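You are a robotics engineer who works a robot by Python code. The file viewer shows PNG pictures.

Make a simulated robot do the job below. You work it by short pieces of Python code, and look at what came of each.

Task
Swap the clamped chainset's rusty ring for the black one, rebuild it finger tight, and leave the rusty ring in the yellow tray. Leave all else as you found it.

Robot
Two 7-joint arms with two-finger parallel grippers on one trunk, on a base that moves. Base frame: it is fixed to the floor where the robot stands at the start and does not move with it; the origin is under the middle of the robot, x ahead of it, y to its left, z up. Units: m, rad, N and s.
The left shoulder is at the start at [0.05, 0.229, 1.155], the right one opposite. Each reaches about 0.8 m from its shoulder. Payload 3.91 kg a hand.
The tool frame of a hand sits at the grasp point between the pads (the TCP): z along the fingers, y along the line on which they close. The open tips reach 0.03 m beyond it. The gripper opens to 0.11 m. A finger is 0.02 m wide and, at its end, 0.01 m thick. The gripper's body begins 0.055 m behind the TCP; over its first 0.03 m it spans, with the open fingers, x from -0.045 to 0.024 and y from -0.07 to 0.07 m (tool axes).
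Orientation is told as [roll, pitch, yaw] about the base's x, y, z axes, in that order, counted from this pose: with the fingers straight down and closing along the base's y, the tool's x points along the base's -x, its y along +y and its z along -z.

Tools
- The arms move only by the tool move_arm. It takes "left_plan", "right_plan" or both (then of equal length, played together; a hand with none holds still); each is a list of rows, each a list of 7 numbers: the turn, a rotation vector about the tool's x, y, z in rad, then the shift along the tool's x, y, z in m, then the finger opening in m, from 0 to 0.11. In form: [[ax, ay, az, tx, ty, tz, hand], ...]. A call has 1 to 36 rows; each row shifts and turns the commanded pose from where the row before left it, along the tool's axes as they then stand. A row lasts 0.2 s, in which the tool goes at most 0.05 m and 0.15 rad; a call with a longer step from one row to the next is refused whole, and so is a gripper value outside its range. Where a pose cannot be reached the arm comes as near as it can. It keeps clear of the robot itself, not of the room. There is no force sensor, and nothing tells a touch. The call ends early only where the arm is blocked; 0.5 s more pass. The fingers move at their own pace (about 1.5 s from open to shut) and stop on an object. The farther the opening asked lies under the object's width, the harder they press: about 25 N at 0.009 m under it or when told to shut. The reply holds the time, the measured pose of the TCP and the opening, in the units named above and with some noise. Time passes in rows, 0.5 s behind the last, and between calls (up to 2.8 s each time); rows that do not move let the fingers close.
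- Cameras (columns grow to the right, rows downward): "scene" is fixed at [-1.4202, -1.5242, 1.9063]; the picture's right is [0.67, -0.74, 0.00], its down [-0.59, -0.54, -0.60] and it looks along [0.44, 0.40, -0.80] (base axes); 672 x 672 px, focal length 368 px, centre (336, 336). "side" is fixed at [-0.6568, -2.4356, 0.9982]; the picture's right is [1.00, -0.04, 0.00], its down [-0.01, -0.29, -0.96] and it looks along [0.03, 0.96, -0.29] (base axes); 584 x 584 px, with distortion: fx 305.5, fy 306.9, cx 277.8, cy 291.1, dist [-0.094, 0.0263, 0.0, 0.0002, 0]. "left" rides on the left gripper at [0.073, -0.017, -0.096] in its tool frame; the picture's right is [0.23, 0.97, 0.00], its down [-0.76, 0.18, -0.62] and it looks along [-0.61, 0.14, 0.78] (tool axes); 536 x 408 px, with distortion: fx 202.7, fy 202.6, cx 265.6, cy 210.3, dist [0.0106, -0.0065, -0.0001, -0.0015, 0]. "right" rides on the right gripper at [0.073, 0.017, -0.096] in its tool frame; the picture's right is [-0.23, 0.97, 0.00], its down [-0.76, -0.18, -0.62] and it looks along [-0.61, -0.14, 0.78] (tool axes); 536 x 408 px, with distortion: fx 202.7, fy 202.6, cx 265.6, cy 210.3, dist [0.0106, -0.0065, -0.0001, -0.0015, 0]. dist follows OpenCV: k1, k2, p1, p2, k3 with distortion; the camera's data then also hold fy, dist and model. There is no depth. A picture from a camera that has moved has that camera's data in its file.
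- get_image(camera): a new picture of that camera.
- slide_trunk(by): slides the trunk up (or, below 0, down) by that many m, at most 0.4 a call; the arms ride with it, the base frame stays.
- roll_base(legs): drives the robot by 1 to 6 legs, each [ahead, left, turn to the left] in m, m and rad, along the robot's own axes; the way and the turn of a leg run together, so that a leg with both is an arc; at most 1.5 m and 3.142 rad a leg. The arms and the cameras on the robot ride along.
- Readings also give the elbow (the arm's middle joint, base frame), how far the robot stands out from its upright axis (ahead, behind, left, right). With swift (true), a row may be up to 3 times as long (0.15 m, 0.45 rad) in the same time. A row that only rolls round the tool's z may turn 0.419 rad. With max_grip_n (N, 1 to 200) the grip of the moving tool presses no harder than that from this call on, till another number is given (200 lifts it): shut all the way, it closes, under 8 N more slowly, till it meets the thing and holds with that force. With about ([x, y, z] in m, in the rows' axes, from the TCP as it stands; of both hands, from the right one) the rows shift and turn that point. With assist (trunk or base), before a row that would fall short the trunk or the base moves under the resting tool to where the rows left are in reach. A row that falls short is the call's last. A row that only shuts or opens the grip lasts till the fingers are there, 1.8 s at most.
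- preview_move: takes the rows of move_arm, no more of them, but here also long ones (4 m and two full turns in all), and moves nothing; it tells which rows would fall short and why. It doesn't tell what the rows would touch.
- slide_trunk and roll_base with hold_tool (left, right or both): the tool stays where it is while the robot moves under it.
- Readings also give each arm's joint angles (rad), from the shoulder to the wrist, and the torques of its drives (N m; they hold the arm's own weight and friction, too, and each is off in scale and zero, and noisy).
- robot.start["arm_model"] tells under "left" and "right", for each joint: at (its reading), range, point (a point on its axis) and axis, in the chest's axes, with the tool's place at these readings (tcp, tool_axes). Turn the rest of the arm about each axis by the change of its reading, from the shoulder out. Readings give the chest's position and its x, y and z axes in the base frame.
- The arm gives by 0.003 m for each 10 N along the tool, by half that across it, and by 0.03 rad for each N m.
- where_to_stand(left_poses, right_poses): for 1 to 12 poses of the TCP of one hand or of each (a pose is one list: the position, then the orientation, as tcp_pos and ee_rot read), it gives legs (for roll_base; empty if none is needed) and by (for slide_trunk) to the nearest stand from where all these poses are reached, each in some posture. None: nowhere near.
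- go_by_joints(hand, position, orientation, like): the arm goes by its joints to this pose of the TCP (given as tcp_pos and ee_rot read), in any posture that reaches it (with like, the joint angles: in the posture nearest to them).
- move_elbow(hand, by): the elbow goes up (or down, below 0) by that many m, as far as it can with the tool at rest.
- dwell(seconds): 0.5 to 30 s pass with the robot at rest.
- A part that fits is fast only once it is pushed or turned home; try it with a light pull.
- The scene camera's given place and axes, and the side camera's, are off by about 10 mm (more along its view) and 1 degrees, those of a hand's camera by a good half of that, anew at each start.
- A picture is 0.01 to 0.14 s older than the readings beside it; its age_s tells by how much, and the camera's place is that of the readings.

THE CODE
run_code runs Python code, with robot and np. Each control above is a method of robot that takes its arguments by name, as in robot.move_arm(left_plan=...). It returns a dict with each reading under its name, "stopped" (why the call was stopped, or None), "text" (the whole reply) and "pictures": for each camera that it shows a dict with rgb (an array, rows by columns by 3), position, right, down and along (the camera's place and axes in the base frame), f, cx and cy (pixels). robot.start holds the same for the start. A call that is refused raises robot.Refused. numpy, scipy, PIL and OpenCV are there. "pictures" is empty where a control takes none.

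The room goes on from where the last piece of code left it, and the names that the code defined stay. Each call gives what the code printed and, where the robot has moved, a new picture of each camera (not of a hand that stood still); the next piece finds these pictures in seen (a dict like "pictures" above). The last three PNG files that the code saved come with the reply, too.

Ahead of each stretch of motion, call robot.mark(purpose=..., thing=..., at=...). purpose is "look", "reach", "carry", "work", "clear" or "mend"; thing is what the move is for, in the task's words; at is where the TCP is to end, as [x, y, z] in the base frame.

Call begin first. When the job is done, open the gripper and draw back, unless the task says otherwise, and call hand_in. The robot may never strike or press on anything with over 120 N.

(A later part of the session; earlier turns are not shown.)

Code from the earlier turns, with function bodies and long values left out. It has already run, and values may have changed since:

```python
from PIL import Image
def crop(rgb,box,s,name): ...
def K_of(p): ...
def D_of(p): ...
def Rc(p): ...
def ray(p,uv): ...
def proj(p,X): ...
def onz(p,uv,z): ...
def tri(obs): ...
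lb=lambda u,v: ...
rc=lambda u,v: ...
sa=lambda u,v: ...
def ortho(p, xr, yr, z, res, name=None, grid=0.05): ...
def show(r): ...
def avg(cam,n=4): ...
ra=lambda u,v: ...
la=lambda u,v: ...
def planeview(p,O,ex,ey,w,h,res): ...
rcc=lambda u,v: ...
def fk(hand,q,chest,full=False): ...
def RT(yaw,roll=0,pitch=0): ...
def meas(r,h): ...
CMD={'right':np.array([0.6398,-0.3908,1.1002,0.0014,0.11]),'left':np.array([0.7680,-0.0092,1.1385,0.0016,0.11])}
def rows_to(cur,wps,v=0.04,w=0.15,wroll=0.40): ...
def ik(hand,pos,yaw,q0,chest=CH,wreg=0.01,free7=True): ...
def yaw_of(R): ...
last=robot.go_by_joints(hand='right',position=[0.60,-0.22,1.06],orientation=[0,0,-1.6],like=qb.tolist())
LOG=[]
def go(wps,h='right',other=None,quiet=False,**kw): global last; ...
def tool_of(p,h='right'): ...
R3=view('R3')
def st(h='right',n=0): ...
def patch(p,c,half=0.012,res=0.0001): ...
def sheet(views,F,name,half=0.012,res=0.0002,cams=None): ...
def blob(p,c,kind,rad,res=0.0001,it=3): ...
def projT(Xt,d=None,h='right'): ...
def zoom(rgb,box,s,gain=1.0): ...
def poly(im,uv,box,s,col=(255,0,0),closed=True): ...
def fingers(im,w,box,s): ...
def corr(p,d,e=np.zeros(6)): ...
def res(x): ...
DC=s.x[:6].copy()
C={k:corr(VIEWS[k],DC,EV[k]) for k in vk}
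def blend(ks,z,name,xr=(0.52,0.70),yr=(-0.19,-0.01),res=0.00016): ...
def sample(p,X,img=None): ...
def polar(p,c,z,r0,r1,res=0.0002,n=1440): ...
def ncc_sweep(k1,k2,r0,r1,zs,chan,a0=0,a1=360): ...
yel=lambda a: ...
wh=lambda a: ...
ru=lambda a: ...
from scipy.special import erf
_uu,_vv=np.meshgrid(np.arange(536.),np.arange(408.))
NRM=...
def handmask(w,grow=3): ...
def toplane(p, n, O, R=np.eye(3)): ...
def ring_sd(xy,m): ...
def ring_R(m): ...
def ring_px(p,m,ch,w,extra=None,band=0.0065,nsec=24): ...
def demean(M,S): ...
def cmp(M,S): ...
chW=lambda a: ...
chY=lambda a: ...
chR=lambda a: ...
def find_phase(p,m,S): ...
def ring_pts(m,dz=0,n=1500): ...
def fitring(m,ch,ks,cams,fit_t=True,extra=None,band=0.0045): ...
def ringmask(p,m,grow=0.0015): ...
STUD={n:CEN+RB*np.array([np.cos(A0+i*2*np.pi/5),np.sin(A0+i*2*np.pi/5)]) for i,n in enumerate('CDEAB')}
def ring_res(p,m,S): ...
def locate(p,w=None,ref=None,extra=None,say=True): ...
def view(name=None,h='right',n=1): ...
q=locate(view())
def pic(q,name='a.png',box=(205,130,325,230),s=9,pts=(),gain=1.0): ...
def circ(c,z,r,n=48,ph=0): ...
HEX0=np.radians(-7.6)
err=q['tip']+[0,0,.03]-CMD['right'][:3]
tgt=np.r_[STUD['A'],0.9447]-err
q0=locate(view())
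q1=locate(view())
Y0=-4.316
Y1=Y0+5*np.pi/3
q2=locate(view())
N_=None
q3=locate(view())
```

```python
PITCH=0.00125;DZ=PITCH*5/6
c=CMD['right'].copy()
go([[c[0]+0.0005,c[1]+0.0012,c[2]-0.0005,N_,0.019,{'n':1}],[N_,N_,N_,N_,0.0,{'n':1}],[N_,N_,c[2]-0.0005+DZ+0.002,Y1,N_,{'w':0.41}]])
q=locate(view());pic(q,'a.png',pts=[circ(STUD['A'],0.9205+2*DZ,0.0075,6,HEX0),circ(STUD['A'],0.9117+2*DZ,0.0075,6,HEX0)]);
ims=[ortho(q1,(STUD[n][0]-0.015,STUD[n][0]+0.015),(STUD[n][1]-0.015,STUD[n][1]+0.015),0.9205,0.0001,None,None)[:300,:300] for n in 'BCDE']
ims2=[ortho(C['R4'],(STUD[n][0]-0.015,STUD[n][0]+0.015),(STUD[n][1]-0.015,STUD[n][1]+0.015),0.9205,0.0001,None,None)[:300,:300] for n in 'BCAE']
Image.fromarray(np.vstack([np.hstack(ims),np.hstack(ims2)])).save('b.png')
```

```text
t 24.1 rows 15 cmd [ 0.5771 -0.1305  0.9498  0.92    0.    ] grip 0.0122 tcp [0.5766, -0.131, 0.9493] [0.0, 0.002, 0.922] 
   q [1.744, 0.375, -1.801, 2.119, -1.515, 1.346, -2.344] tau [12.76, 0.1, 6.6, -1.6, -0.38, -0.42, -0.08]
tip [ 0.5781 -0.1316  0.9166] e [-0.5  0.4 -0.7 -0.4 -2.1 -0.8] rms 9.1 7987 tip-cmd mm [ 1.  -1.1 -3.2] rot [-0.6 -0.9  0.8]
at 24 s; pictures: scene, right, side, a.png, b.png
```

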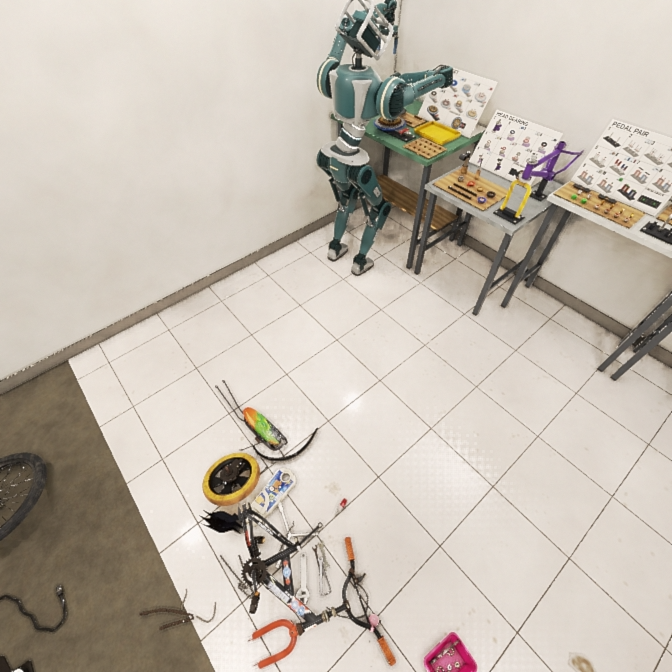

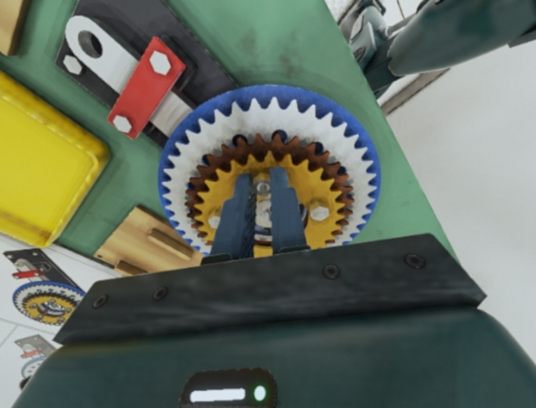

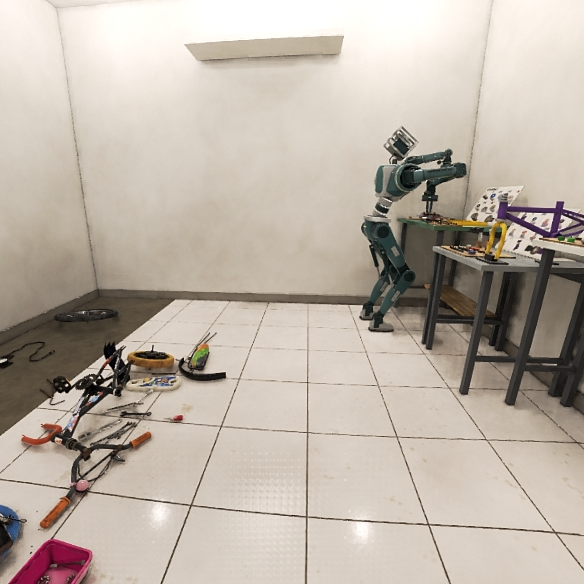

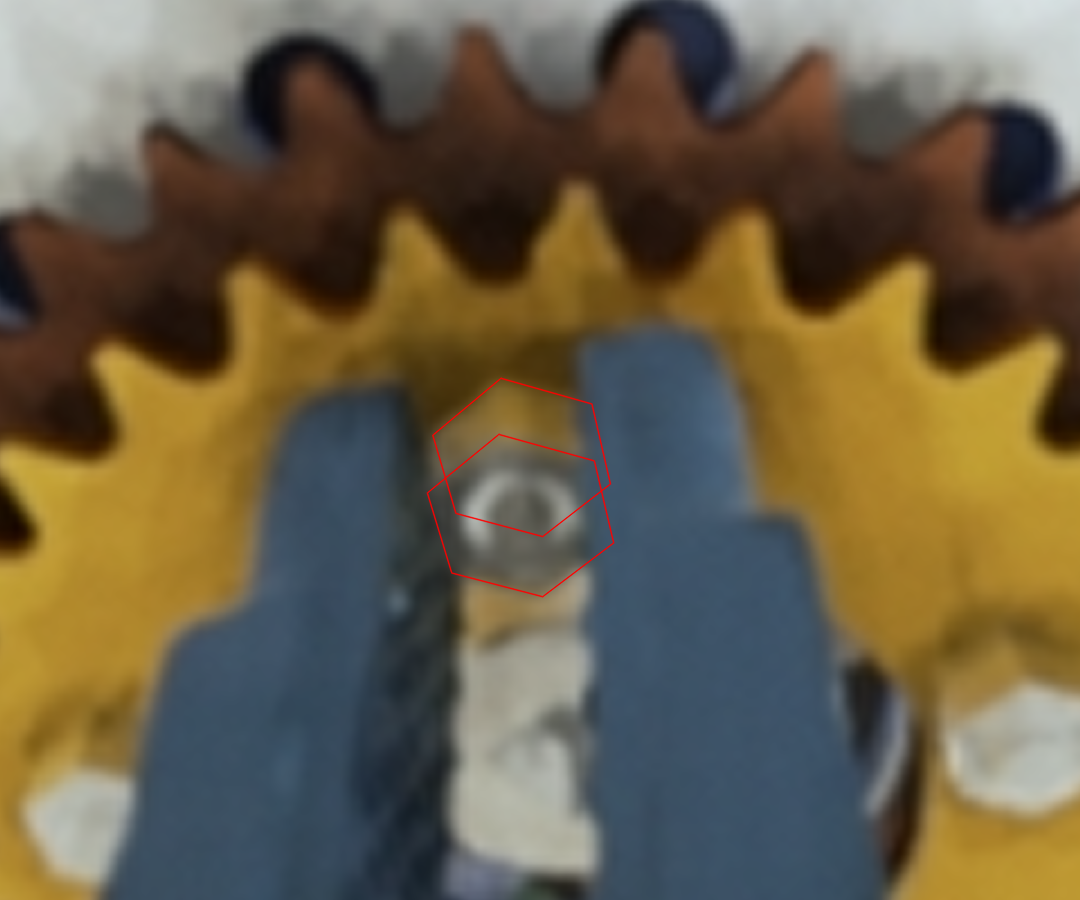

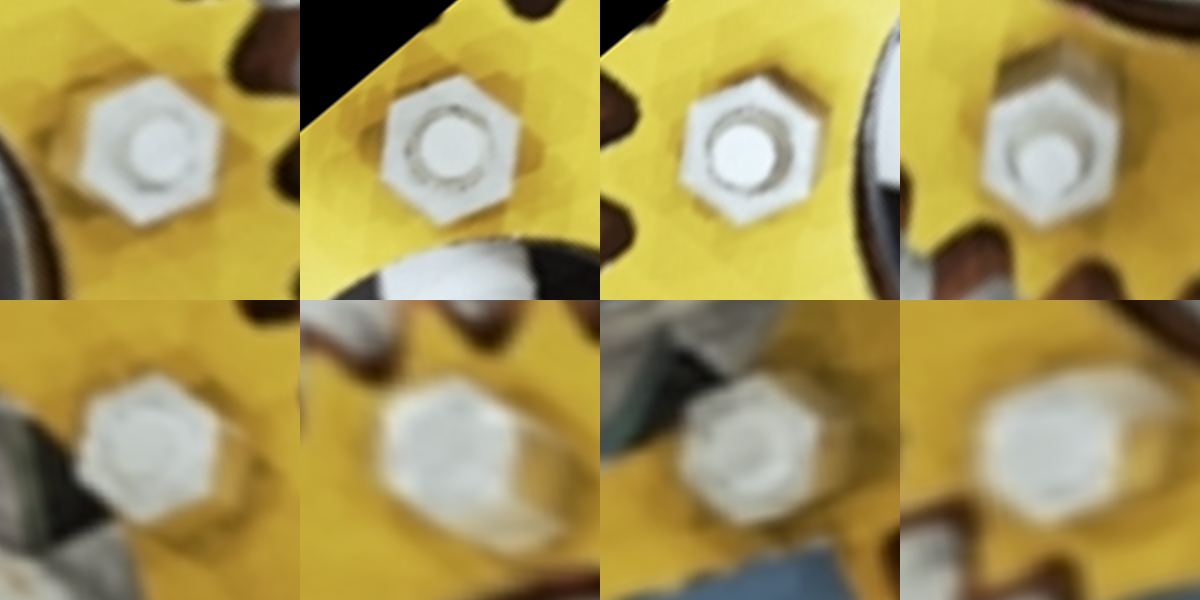

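```python
def unscrew_cycle(zk,bias=0.002):
    go([[N_,N_,N_,N_,0.022,{'n':1}],[N_,N_,zk,Y0,N_,{'w':0.41}],[N_,N_,N_,N_,0.0,{'n':1}],[N_,N_,zk+DZ+bias,Y1,N_,{'w':0.41}]])
    q=locate(view());return q,(q['tip'][2]+0.03-CMD['right'][2])
ims=[]
for k in range(2,5):
    q,dz=unscrew_cycle(0.9458+k*DZ)
    ims.append(pic(q,None,box=(240,160,290,205),s=9,pts=[circ(STUD['A'],0.9205+(k+1)*DZ,0.0075,6,HEX0)]))
    if dz>-0.0023 or abs(last['right_grip_width']-0.0122)>0.0006: break
print('strokes',k+1)
Image.fromarray(np.hstack(ims)).save('a.png')
```

```text
t 31.2 rows 28 cmd [ 0.5771 -0.1305  0.9509  0.92    0.    ] grip 0.0122 tcp [0.5783, -0.132, 0.9483] [0.005, -0.003, 0.92] 
   q [1.731, 0.38, -1.787, 2.121, -1.524, 1.354, -2.342] tau [12.7, 0.39, 5.91, -1.06, -0.05, 0.11, -0.05]
tip [ 0.5786 -0.131   0.9177] e [-0.6 -1.  -0.   0.9 -1.8 -1. ] rms 9.1 8110 tip-cmd mm [ 1.5 -0.5 -3.2] rot [ 3.5 -1.  -2.2]
t 38.1 rows 28 cmd [ 0.5771 -0.1305  0.952   0.92    0.    ] grip 0.0122 tcp [0.5784, -0.1317, 0.9482] [0.003, 0.003, 0.922] 
   q [1.744, 0.377, -1.787, 2.115, -1.508, 1.358, -2.347] tau [13.68, 0.16, 6.4, -1.32, -0.09, 0.2, -0.1]
tip [ 0.5786 -0.131   0.9176] e [-0.1 -1.  -0.7  0.7 -1.5 -2.5] rms 9.0 8133 tip-cmd mm [ 1.6 -0.4 -4.3] rot [-1.7  1.1 -1. ]
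t 45.0 rows 28 cmd [ 0.5771 -0.1305  0.953   0.92    0.    ] grip 0.0122 tcp [0.5776, -0.1321, 0.9497] [0.0, 0.001, 0.923] 
   q [1.756, 0.374, -1.796, 2.117, -1.503, 1.349, -2.346] tau [12.62, 0.43, 4.95, -0.84, -0.02, -0.14, -0.05]
tip [ 0.5786 -0.1306  0.919 ] e [ 0.1 -0.1 -0.2 -0.  -1.1 -2.5] rms 8.7 8106 tip-cmd mm [ 1.5 -0.1 -4. ] rot [-0.5 -1.4  0.6]
strokes 5
at 45 s; pictures: scene, side, a.png
```

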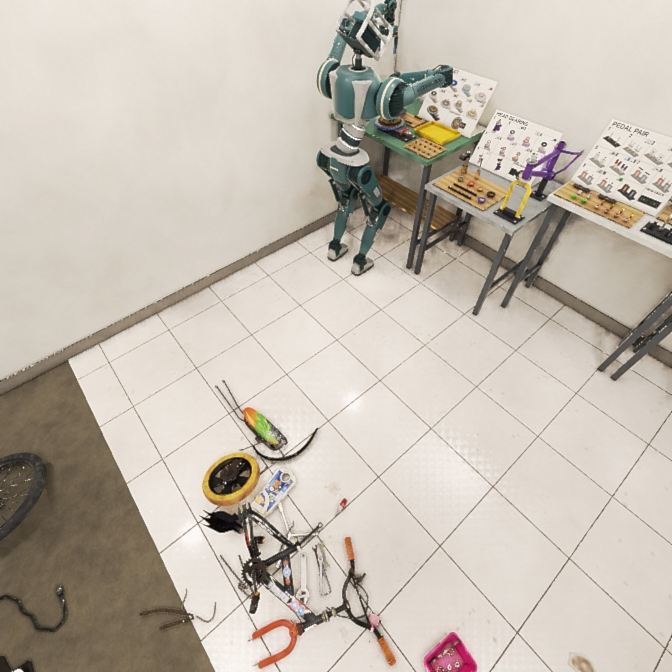

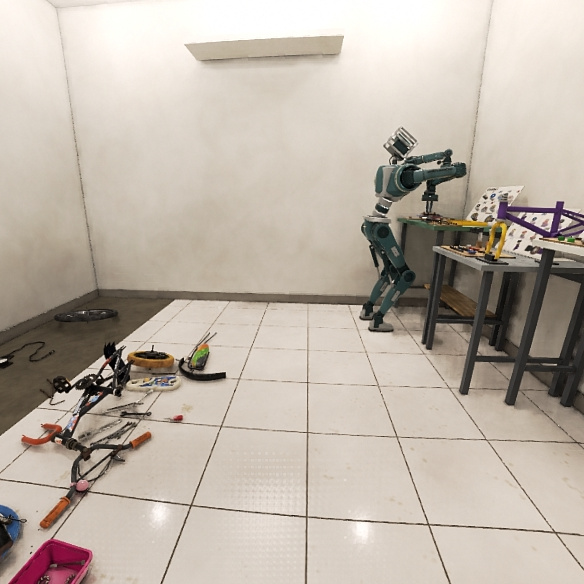

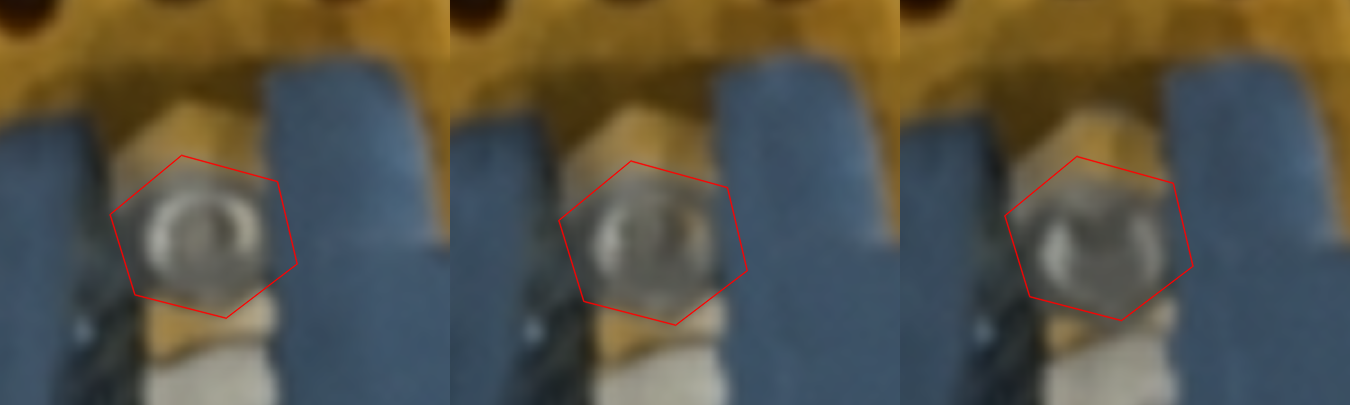

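```python
k=5
go([[N_,N_,N_,N_,0.022,{'n':1}],[N_,N_,0.9458+k*DZ,Y0,N_,{'w':0.41}]])
q=locate(view(n=3))
pic(q,'a.png',box=(235,155,295,210),s=14,pts=[circ(STUD['A'],0.9205+k*DZ,0.0075,6,HEX0),circ(STUD['A'],0.9117+k*DZ,0.0075,6,HEX0)])
pic(q,'b.png',box=(235,155,295,210),s=14);
```

```text
t 48.6 rows 14 cmd [ 0.5771 -0.1305  0.951  -4.316   0.022 ] grip 0.0222 tcp [0.5779, -0.1299, 0.9481] [-0.003, -0.001, 1.965] 
   q [1.925, 0.321, -1.963, 2.121, -1.415, 1.168, 2.88] tau [12.27, -0.11, 4.69, -1.24, -0.09, 0.08, -0.07]
tip [ 0.5787 -0.131   0.9168] e [ 1.3 -0.5  0.1  2.5  0.1 -3.8] rms 10.6 9888 tip-cmd mm [ 1.6 -0.5 -4.2] rot [ 3.5 -5.4 -3.7]
at 49 s; pictures: scene, right, side, a.png, b.png
```

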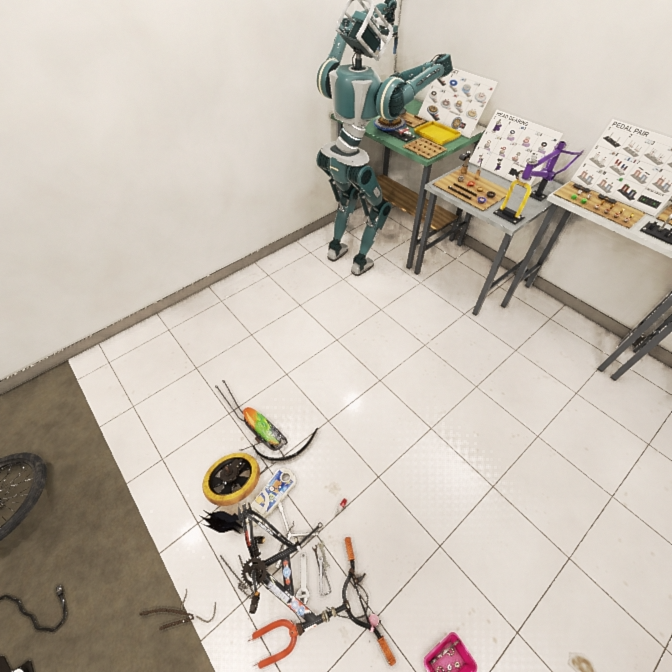

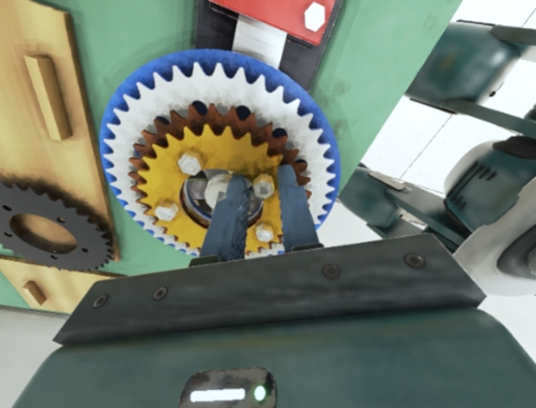

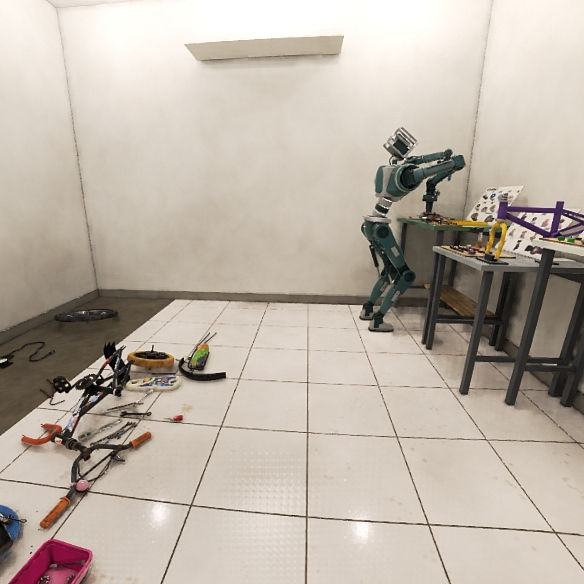

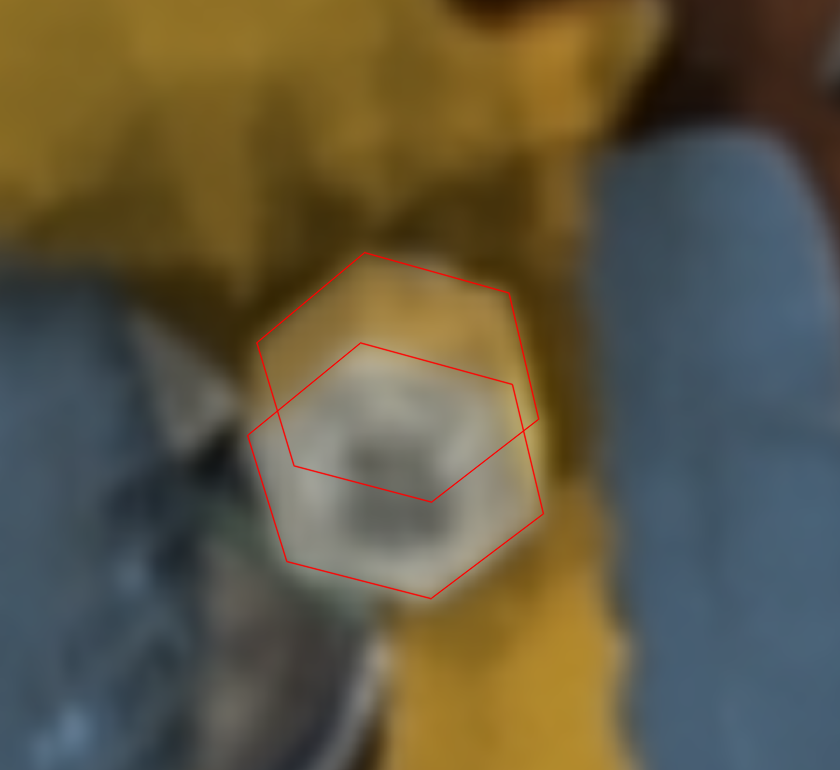

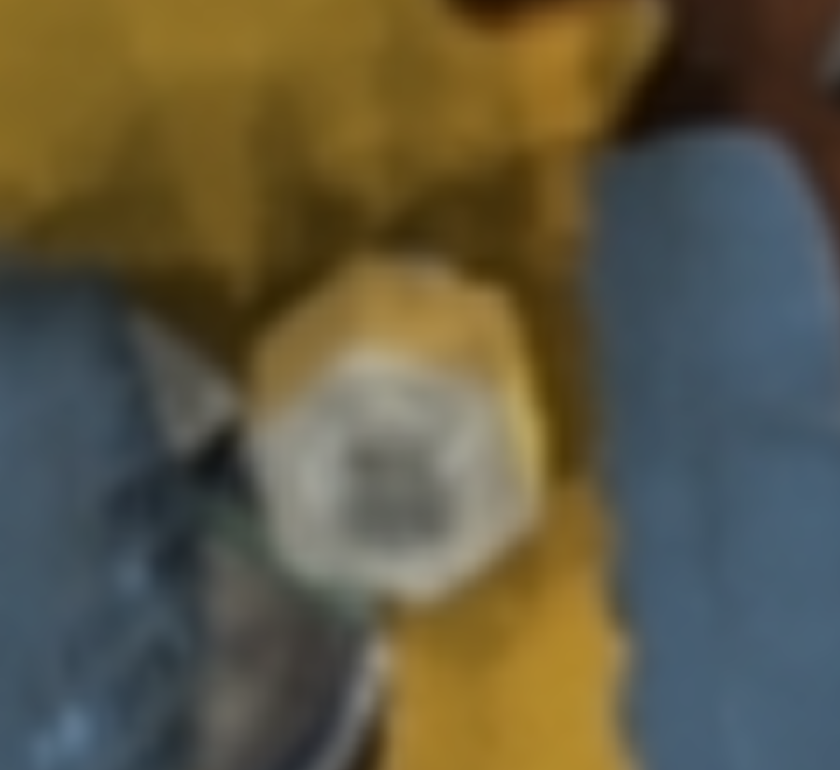

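```python
for e_,r_ in LOG[-8:]: print(e_,r_['right_tcp_pos'],r_['chest position'],r_['right_joint torques'])
print([k for k in last if k not in robot.start],last['text'])
ims=[ortho(C[k],(0.47,0.65),(-0.53,-0.30),0.864,0.00035,None,0.02) for k in('R1','R3','R2','R0')]
Image.fromarray(np.vstack([np.hstack(ims[:2]),np.hstack(ims[2:])])).save('a.png')
Image.fromarray(zoom(R3['rgb'],(375,75,536,200),8)).save('b.png')
```

```text
[ 0.5766 -0.1317  0.9478 -2.2216  0.    ] [0.5774, -0.1313, 0.9467] [0.2601, -0.0993, 1.1562] [11.62, 1.6, 4.25, -0.35, 0.03, 0.63, -0.08]
[ 0.5766 -0.1317  0.9488  0.92    0.    ] [0.5782, -0.1316, 0.9477] [0.2588, -0.1002, 1.1548] [12.53, 1.14, 4.93, -0.5, 0.04, 0.92, -0.1]
[ 0.5766 -0.1317  0.9473 -4.316   0.022 ] [0.5771, -0.1331, 0.9471] [0.259, -0.0995, 1.1537] [11.64, 0.3, 4.45, -1.07, -0.06, 0.02, -0.07]
[ 0.5771 -0.1305  0.9498  0.92    0.    ] [0.5766, -0.131, 0.9493] [0.2603, -0.0993, 1.1563] [12.76, 0.1, 6.6, -1.6, -0.38, -0.42, -0.08]
[ 0.5771 -0.1305  0.9509  0.92    0.    ] [0.5783, -0.132, 0.9483] [0.2586, -0.1001, 1.1578] [12.7, 0.39, 5.91, -1.06, -0.05, 0.11, -0.05]
[ 0.5771 -0.1305  0.952   0.92    0.    ] [0.5784, -0.1317, 0.9482] [0.2592, -0.0988, 1.1554] [13.68, 0.16, 6.4, -1.32, -0.09, 0.2, -0.1]
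[ 0.5771 -0.1305  0.953   0.92    0.    ] [0.5776, -0.1321, 0.9497] [0.259, -0.0988, 1.1557] [12.62, 0.43, 4.95, -0.84, -0.02, -0.14, -0.05]
[ 0.5771 -0.1305  0.951  -4.316   0.022 ] [0.5779, -0.1299, 0.9481] [0.26, -0.1003, 1.1562] [12.27, -0.11, 4.69, -1.24, -0.09, 0.08, -0.07]
["right joints allow a turn about the tool's z of"] clock: 48.6
left_tcp_pos: [0.8312, 0.13, 1.1994]
left_ee_rot: [0.002, 0.0, 0.003]
left_grip_width: 0.1098
left_joint angles: [2.169, 0.38, -2.019, 0.85, -1.026, 1.791, -2.738]
left_joint torques: [17.01, -1.38, 5.2, -2.08, -0.22, 0.12, -0.15]
left_elbow: [0.5557, 0.2284, 1.312]
right_tcp_pos: [0.5779, -0.1299, 0.9481]
right_ee_rot: [-0.003, -0.001, 1.965]
right_grip_width: 0.0222
right_joint angles: [1.925, 0.321, -1.963, 2.121, -1.415, 1.168, 2.88]
right_joint torques: [12.27, -0.11, 4.69, -1.24, -0.09, 0.08, -0.07]
right_elbow: [0.5946, -0.4086, 1.2537]
right joints allow a turn about the tool's z of: [0.175, -5.76]
trunk travel left (down, up): [-0.375, 0.128]
robot x, y, heading: [0.2566, -0.0993, 0.006]
stands out: [0.617, 0.295, 0.398, 0.373]
chest position: [0.26, -0.1003, 1.1562]
chest axes: [[1.0, 0.0014, 0.0], [-0.0014, 1.0, 0.0], [0.0, 0.0, 1.0]]
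at 49 s; pictures: a.png, b.png
```

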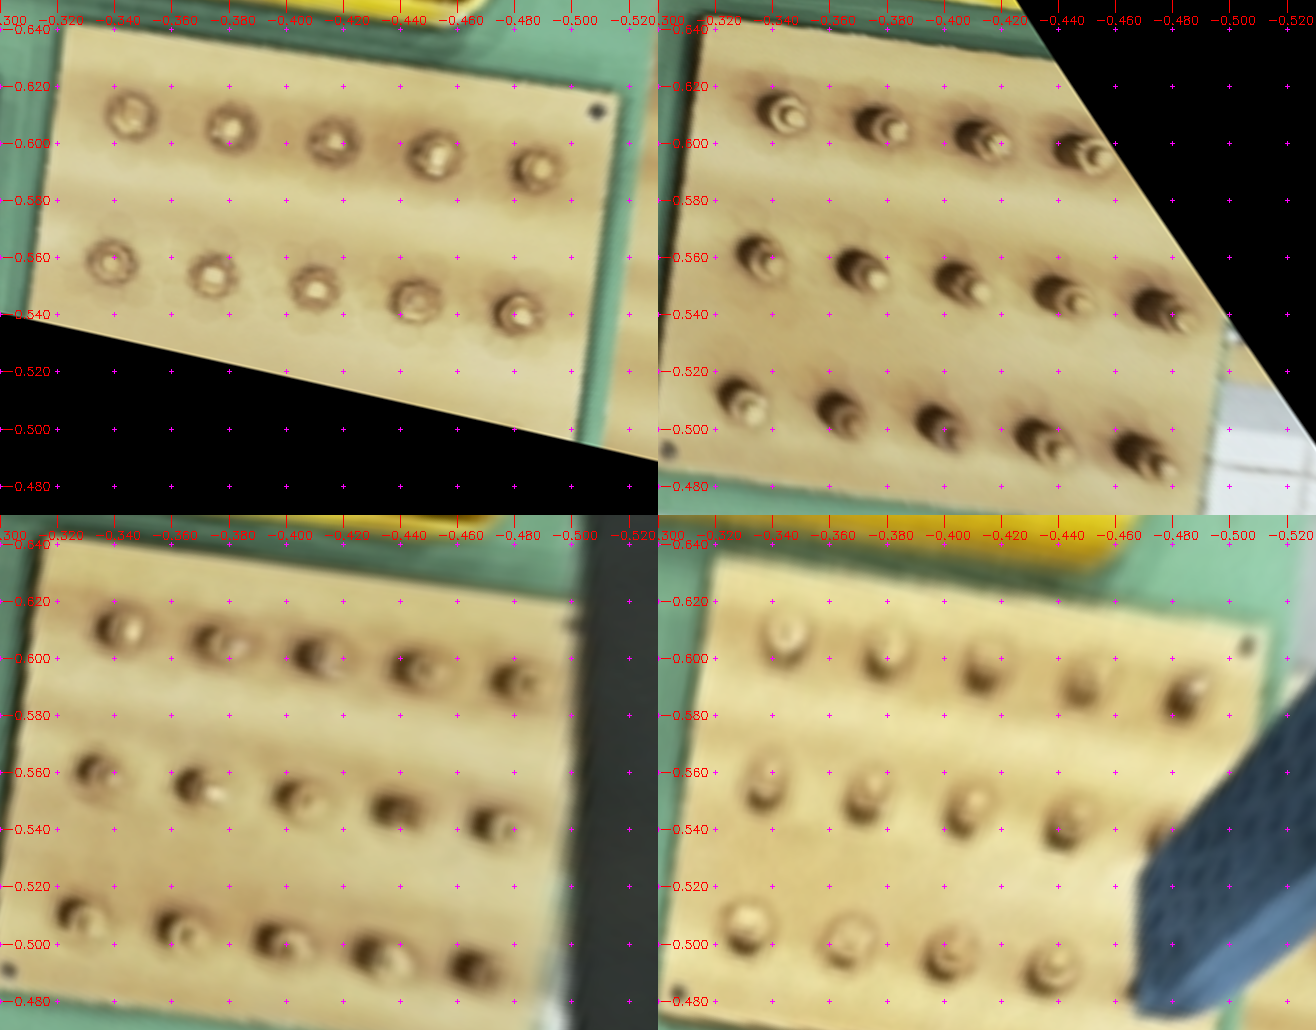

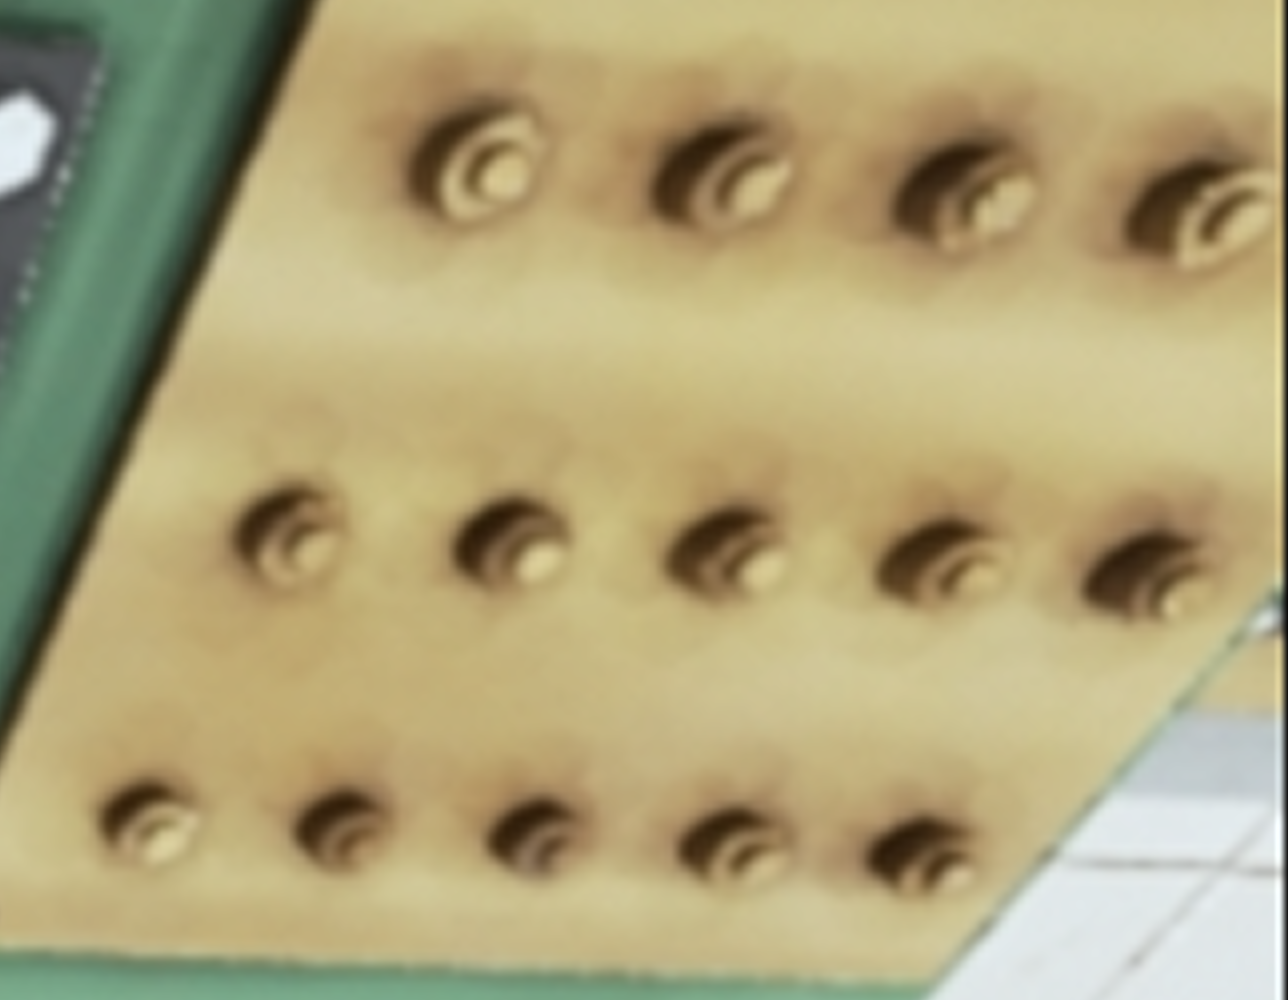

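```python
def sync(q,f=1.0):
    CMD['right'][:3]+=f*(q['tip']+[0,0,.03]-CMD['right'][:3])
sync(q)
c=CMD['right'].copy()
robot.mark(purpose='carry',thing='first nut to the peg board',at=[0.6094,-0.3455,0.896])
go([[*STUD['A'],0.9497,N_,0.019,{'n':1}],[N_,N_,N_,N_,0.0,{'n':1}]])
qa_=locate(view(n=2))
go([[N_,N_,0.9527,N_,N_,{'n':2}]])
q=locate(view(n=2))
Image.fromarray(np.hstack([pic(x,None,box=(238,158,290,208),s=12,pts=[circ(STUD['A'],z,0.0075,6,HEX0),circ(STUD['A'],z-0.0085,0.0075,6,HEX0)]) for x,z in((qa_,0.926),(q,0.926+q['tip'][2]-qa_['tip'][2]))])).save('a.png')
```

```text
t 49.2 rows 2 cmd [ 0.5784 -0.1314  0.9497 -4.316   0.    ] grip 0.0125 tcp [0.5773, -0.1317, 0.9509] [-0.005, 0.001, 1.965] 
   q [1.929, 0.325, -1.958, 2.124, -1.412, 1.171, 2.88] tau [11.95, 0.8, 4.85, -1.5, 0.09, 0.05, -0.1]
tip [ 0.5779 -0.1314  0.9189] e [ 0.2 -1.2 -2.2  3.6 -0.1 -0.9] rms 10.3 9900 tip-cmd mm [-0.5 -0.  -0.8] rot [ 3.3 -6.6 -2.8]
t 49.9 rows 2 cmd [ 0.5784 -0.1314  0.9527 -4.316   0.    ] grip 0.0125 tcp [0.5764, -0.1314, 0.9531] [-0.003, -0.001, 1.965] 
   q [1.936, 0.326, -1.951, 2.126, -1.401, 1.178, 2.876] tau [11.88, 0.5, 4.73, -1.29, 0.09, 0.09, -0.1]
tip [ 0.5778 -0.1314  0.9225] e [ 1.2  0.1  0.7  3.6  1.1 -0.2] rms 10.3 9637 tip-cmd mm [-0.6  0.  -0.2] rot [ 3.2 -5.4 -3. ]
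at 50 s; pictures: scene, right, side, a.png
```

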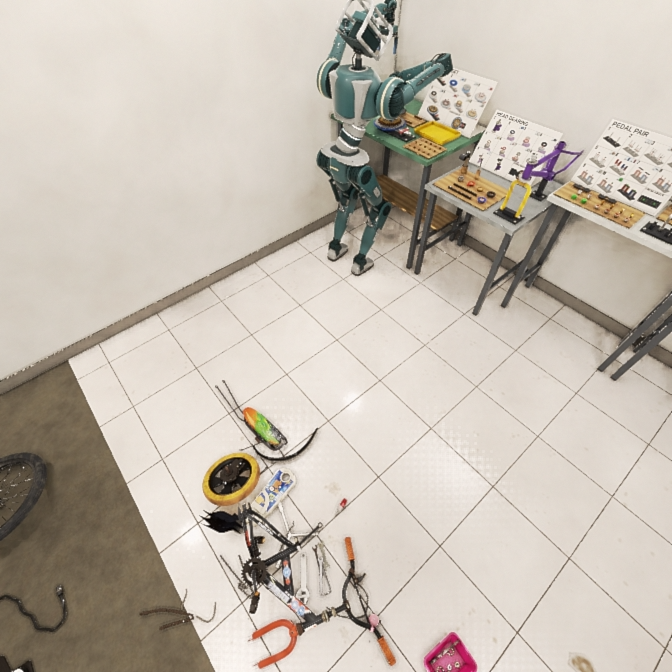

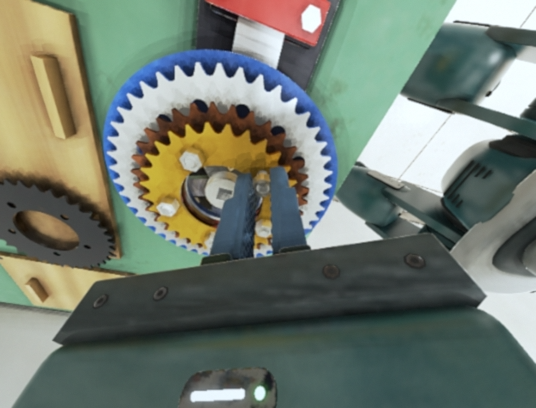

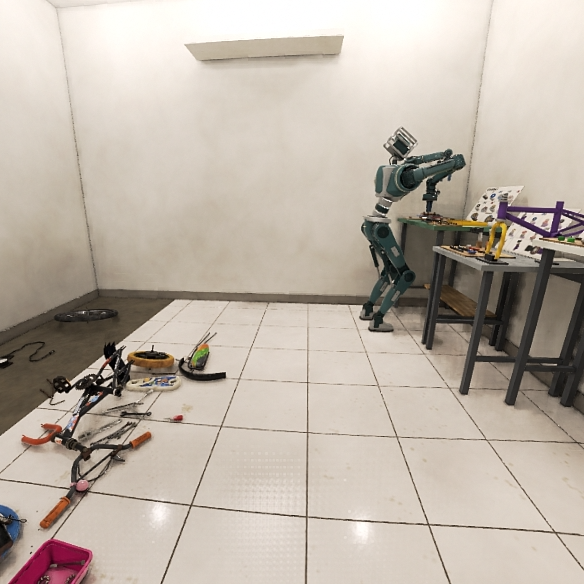

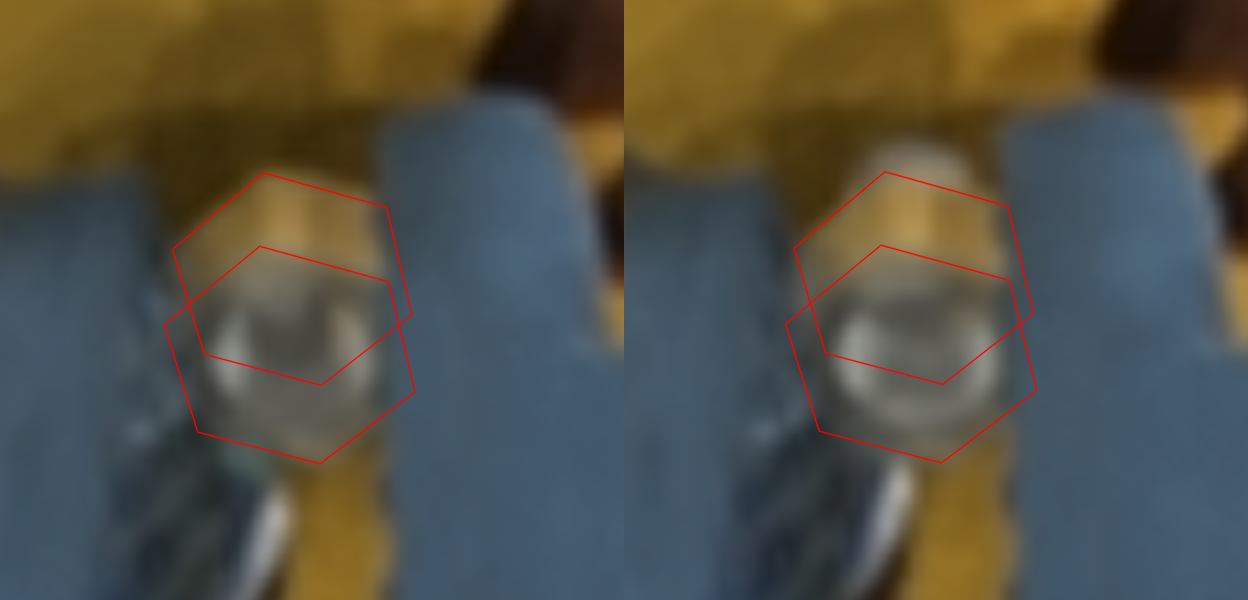

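```python
NUT={}
def inhand(q,X): return q['Rt'].T@(np.array(X)-q['tcp'])
held=inhand(qa_,[*STUD['A'],0.9175]);print(held)
go([[N_,N_,0.966,N_,N_,{'n':2}],[0.600,-0.275,0.962,N_,N_,{'v':0.04}],[0.6094,-0.3455,0.925,N_,N_,{'v':0.03}],[N_,N_,0.909,N_,N_,{'n':2}]])
p=view('P1',n=3);q=corr(p,DC);print(q['tcp'])
pic(q,'a.png',box=(200,120,330,230),s=9);pic(q,'b.png',box=(60,0,500,260),s=3);
```

```text
[ 0.0002 -0.0004  0.0314]
t 52.6 rows 11 cmd [ 0.6094 -0.3455  0.909  -4.316   0.    ] grip 0.0125 tcp [0.6091, -0.3456, 0.9096] [0.001, 0.004, 1.965] 
   q [1.913, 1.068, -2.169, 2.231, -1.623, 1.241, 2.3] tau [9.02, -1.87, 4.44, -0.27, -0.07, -0.08, -0.09]
[ 0.6086 -0.3459  0.9103]
at 53 s; pictures: scene, right, side, a.png, b.png
```

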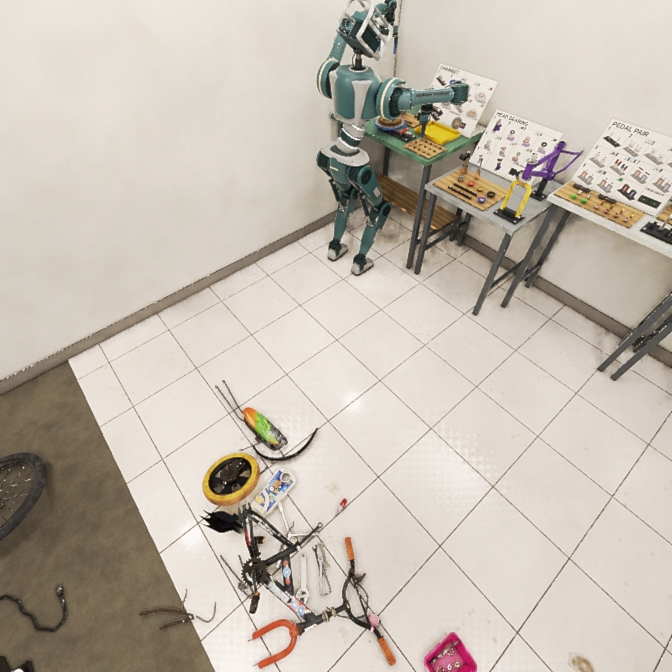

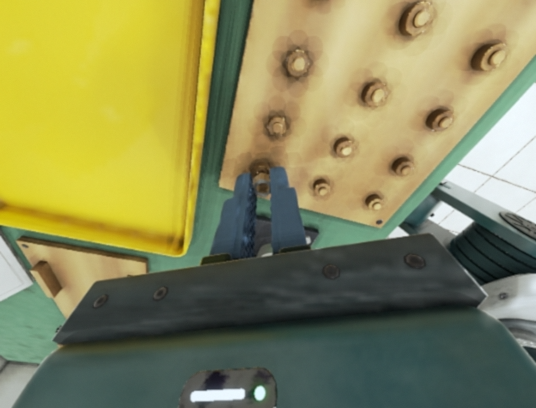

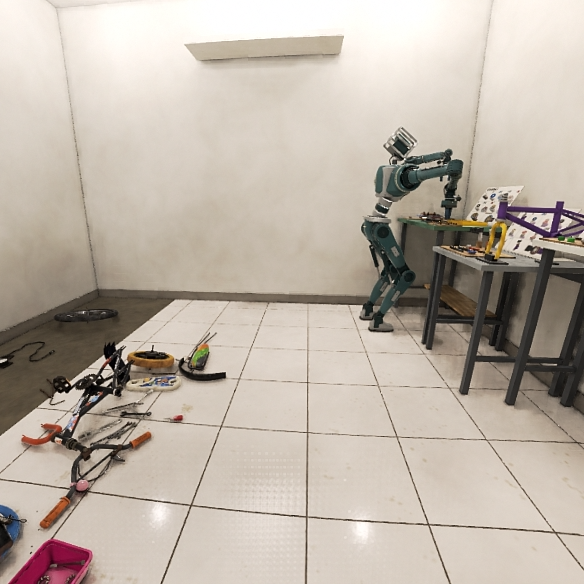

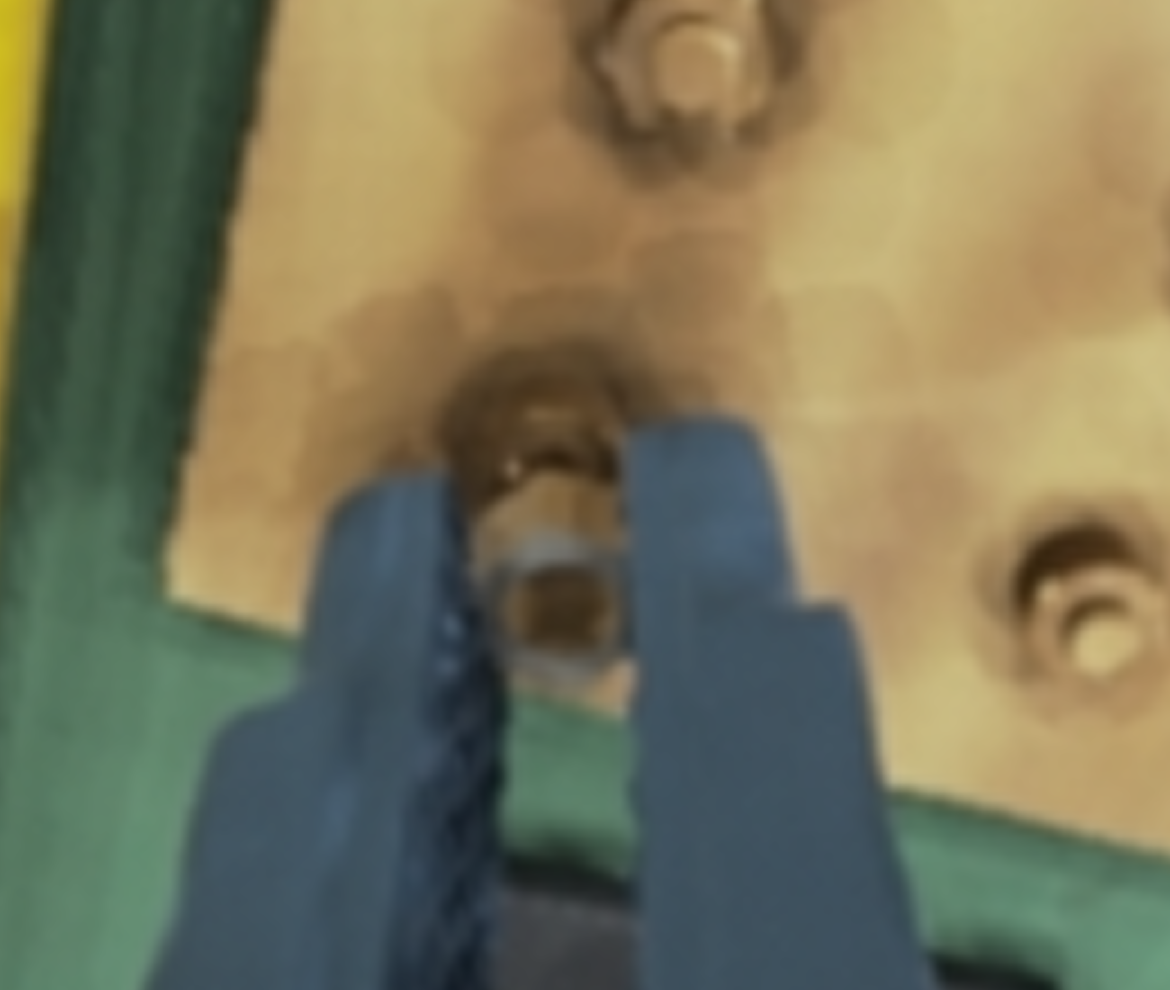

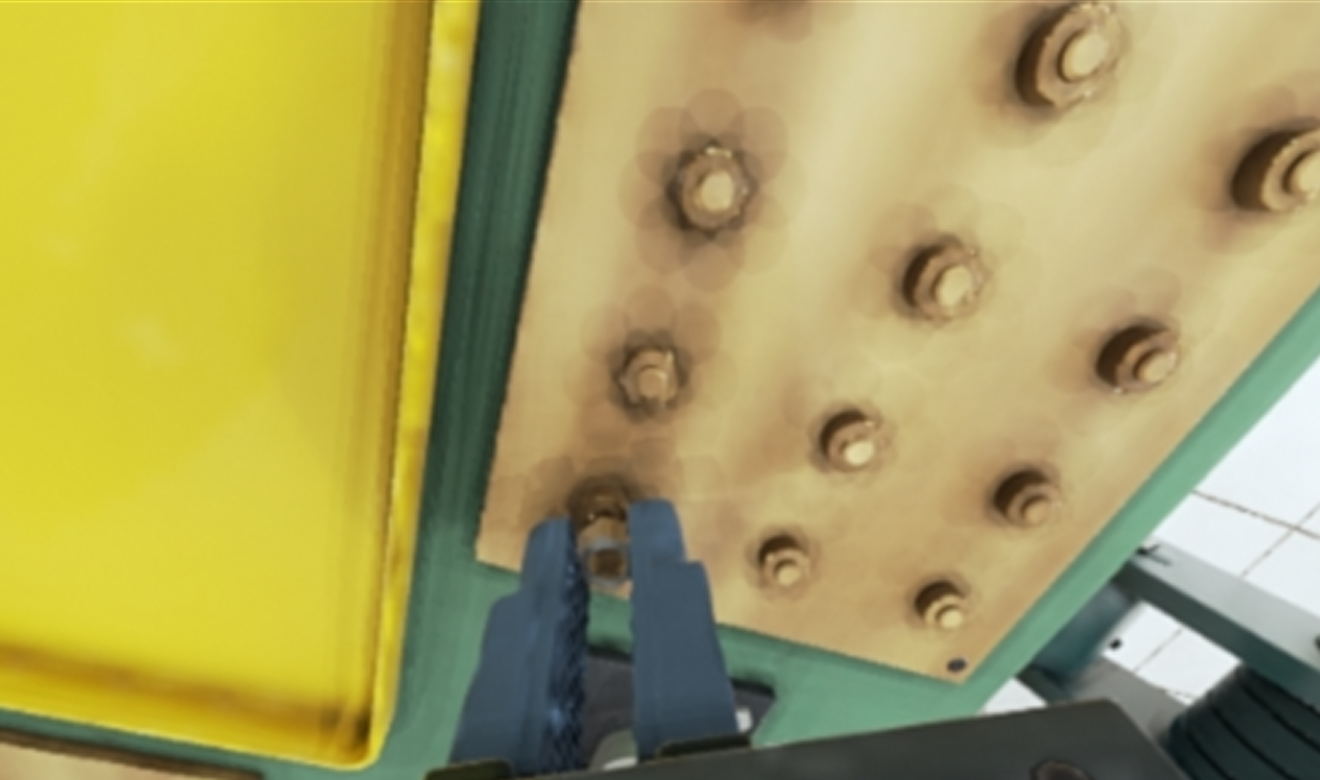

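```python
PB=dict(x=0.6094,y=-0.3455,a=np.radians(-7.4),px=0.0515,py=0.036,z0=0.8555,zp=0.8635,zn=0.8675,rp0=0.0065,rp1=0.006,rn0=0.003,rn1=0.003,ef=0.030,en=0.024,eb=0.127,er=0.168)
def pegxy(i,j,B=None):
    B=B or PB;f=np.array([np.cos(B['a']),np.sin(B['a'])]);r_=np.array([f[1],-f[0]])
    return np.array([B['x'],B['y']])-i*B['px']*f+j*B['py']*r_
def soft(sd,t): return 0.5-0.5*erf(sd/t*203/1.25)
def segd(a,b):
    d=b-a;u=np.clip(-(a*d).sum(1)/((d*d).sum(1)+1e-14),0,1);return np.hypot(*(a+d*u[:,None]).T)
NF=NRM.reshape(-1,3)
def atz(p,n,z):
    d=n@Rc(p).T;t=(z-p['position'][2])/d[:,2];return p['position'][:2]+d[:,:2]*t[:,None],t
def peg_sets(p,w,occupied=(),B=None,extra=None):
    B=B or PB;hm=handmask(w).copy();hm[:2]=True;hm[:,:2]=True;hm[:,-2:]=True
    c=projT(np.array([0,0,0.028]));hm|=np.hypot(_uu-c[0],_vv-c[1])<17
    if extra is not None: hm|=extra
    hm=hm.ravel();I=p['rgb'].astype(float)[...,:2].mean(2).ravel();out=[]
    a,t=atz(p,NF,B['z0']);b,t2=atz(p,NF,B['zn']);okall=(t>0)&~hm
    for o in occupied:
        okall&=segd(a-pegxy(*o,B),atz(p,NF,B['zn']+0.008)[0]-pegxy(*o,B))>0.010
    for i in range(3):
        for j in range(5):
            if (i,j) in occupied: continue
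            c=pegxy(i,j,B);near=(segd(a-c,b-c)<0.0085)&(t>0);idx=np.nonzero(near&okall)[0]
            if len(idx)>50 and len(idx)>0.7*near.sum(): out.append((('p',i,j),NF[idx],I[idx]))
    f=np.array([np.cos(B['a']),np.sin(B['a'])]);r_=np.array([f[1],-f[0]]);u=(a-[B['x'],B['y']])@f;v=(a-[B['x'],B['y']])@r_
    Ir=p['rgb'].astype(float)[...,0].ravel()
    for nm,sd,al,lo,hi in(('ef',u-B['ef'],v,-B['en'],B['er']),('eb',-u-B['eb'],v,-B['en'],B['er']),('en',-v-B['en'],u,-B['eb'],B['ef']),('er',v-B['er'],u,-B['eb'],B['ef'])):
        ed=np.linspace(lo+0.012,hi-0.012,5)
        for k in range(4):
            idx=np.nonzero(okall&(np.abs(sd)<2.6*t/203)&(al>ed[k])&(al<ed[k+1]))[0]
            if len(idx)>50 and min((sd[idx]>0).mean(),(sd[idx]<0).mean())>0.3: out.append((('e',nm),NF[idx],Ir[idx]))
    return out
def peg_res(p,sets,B):
    out=[];f=np.array([np.cos(B['a']),np.sin(B['a'])]);r_=np.array([f[1],-f[0]])
    for key,n,I in sets:
        a,t=atz(p,n,B['z0'])
        if key[0]=='p':
            c=pegxy(key[1],key[2],B);k='0' if key[1]==0 else '1';rp,rn=B['rp'+k],B['rn'+k]
            a=a-c;b=atz(p,n,B['zp'])[0]-c;d=atz(p,n,B['zn'+k] if 'zn'+k in B else B['zn'])[0]-c
            A=soft(np.hypot(*d.T)-rn,t);Bs=soft(segd(b,d)-rn,t);Cc=soft(np.hypot(*b.T)-rp,t);D=soft(segd(a,b)-rp,t)
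            bg=(1-np.maximum(D,Bs));ao=np.exp(-np.maximum(np.hypot(*a.T)-rp,0)/0.003)
            M=np.stack([A,Bs-A,Cc*(1-Bs),(D-Cc)*(1-Bs),bg,bg*ao,bg*a[:,0]*100,bg*a[:,1]*100],1)
        else:
            u=(a-[B['x'],B['y']])@f;v=(a-[B['x'],B['y']])@r_
            sd={'ef':u,'eb':-u,'en':-v,'er':v}[key[1]]-B[key[1]];A=soft(sd,t);M=np.stack([A,1-A,(1-A)*sd*1e3],1)
        co=np.linalg.solve(M.T@M+1e-3*np.eye(M.shape[1]),M.T@I);out.append(I-M@co)
    return np.concatenate(out)
ortho(q,(0.47,0.65),(-0.50,-0.29),0.8555,0.0002,'a.png',0.02)
im=pic(q,None,box=(200,0,536,240),s=4,pts=[circ(pegxy(i,j),z,r_) for i in range(3) for j in range(4) for z,r_ in((PB['zn'],.003),(PB['zp'],.006))]);Image.fromarray(im).save('b.png')
```

```text
at 53 s; pictures: a.png, b.png
```

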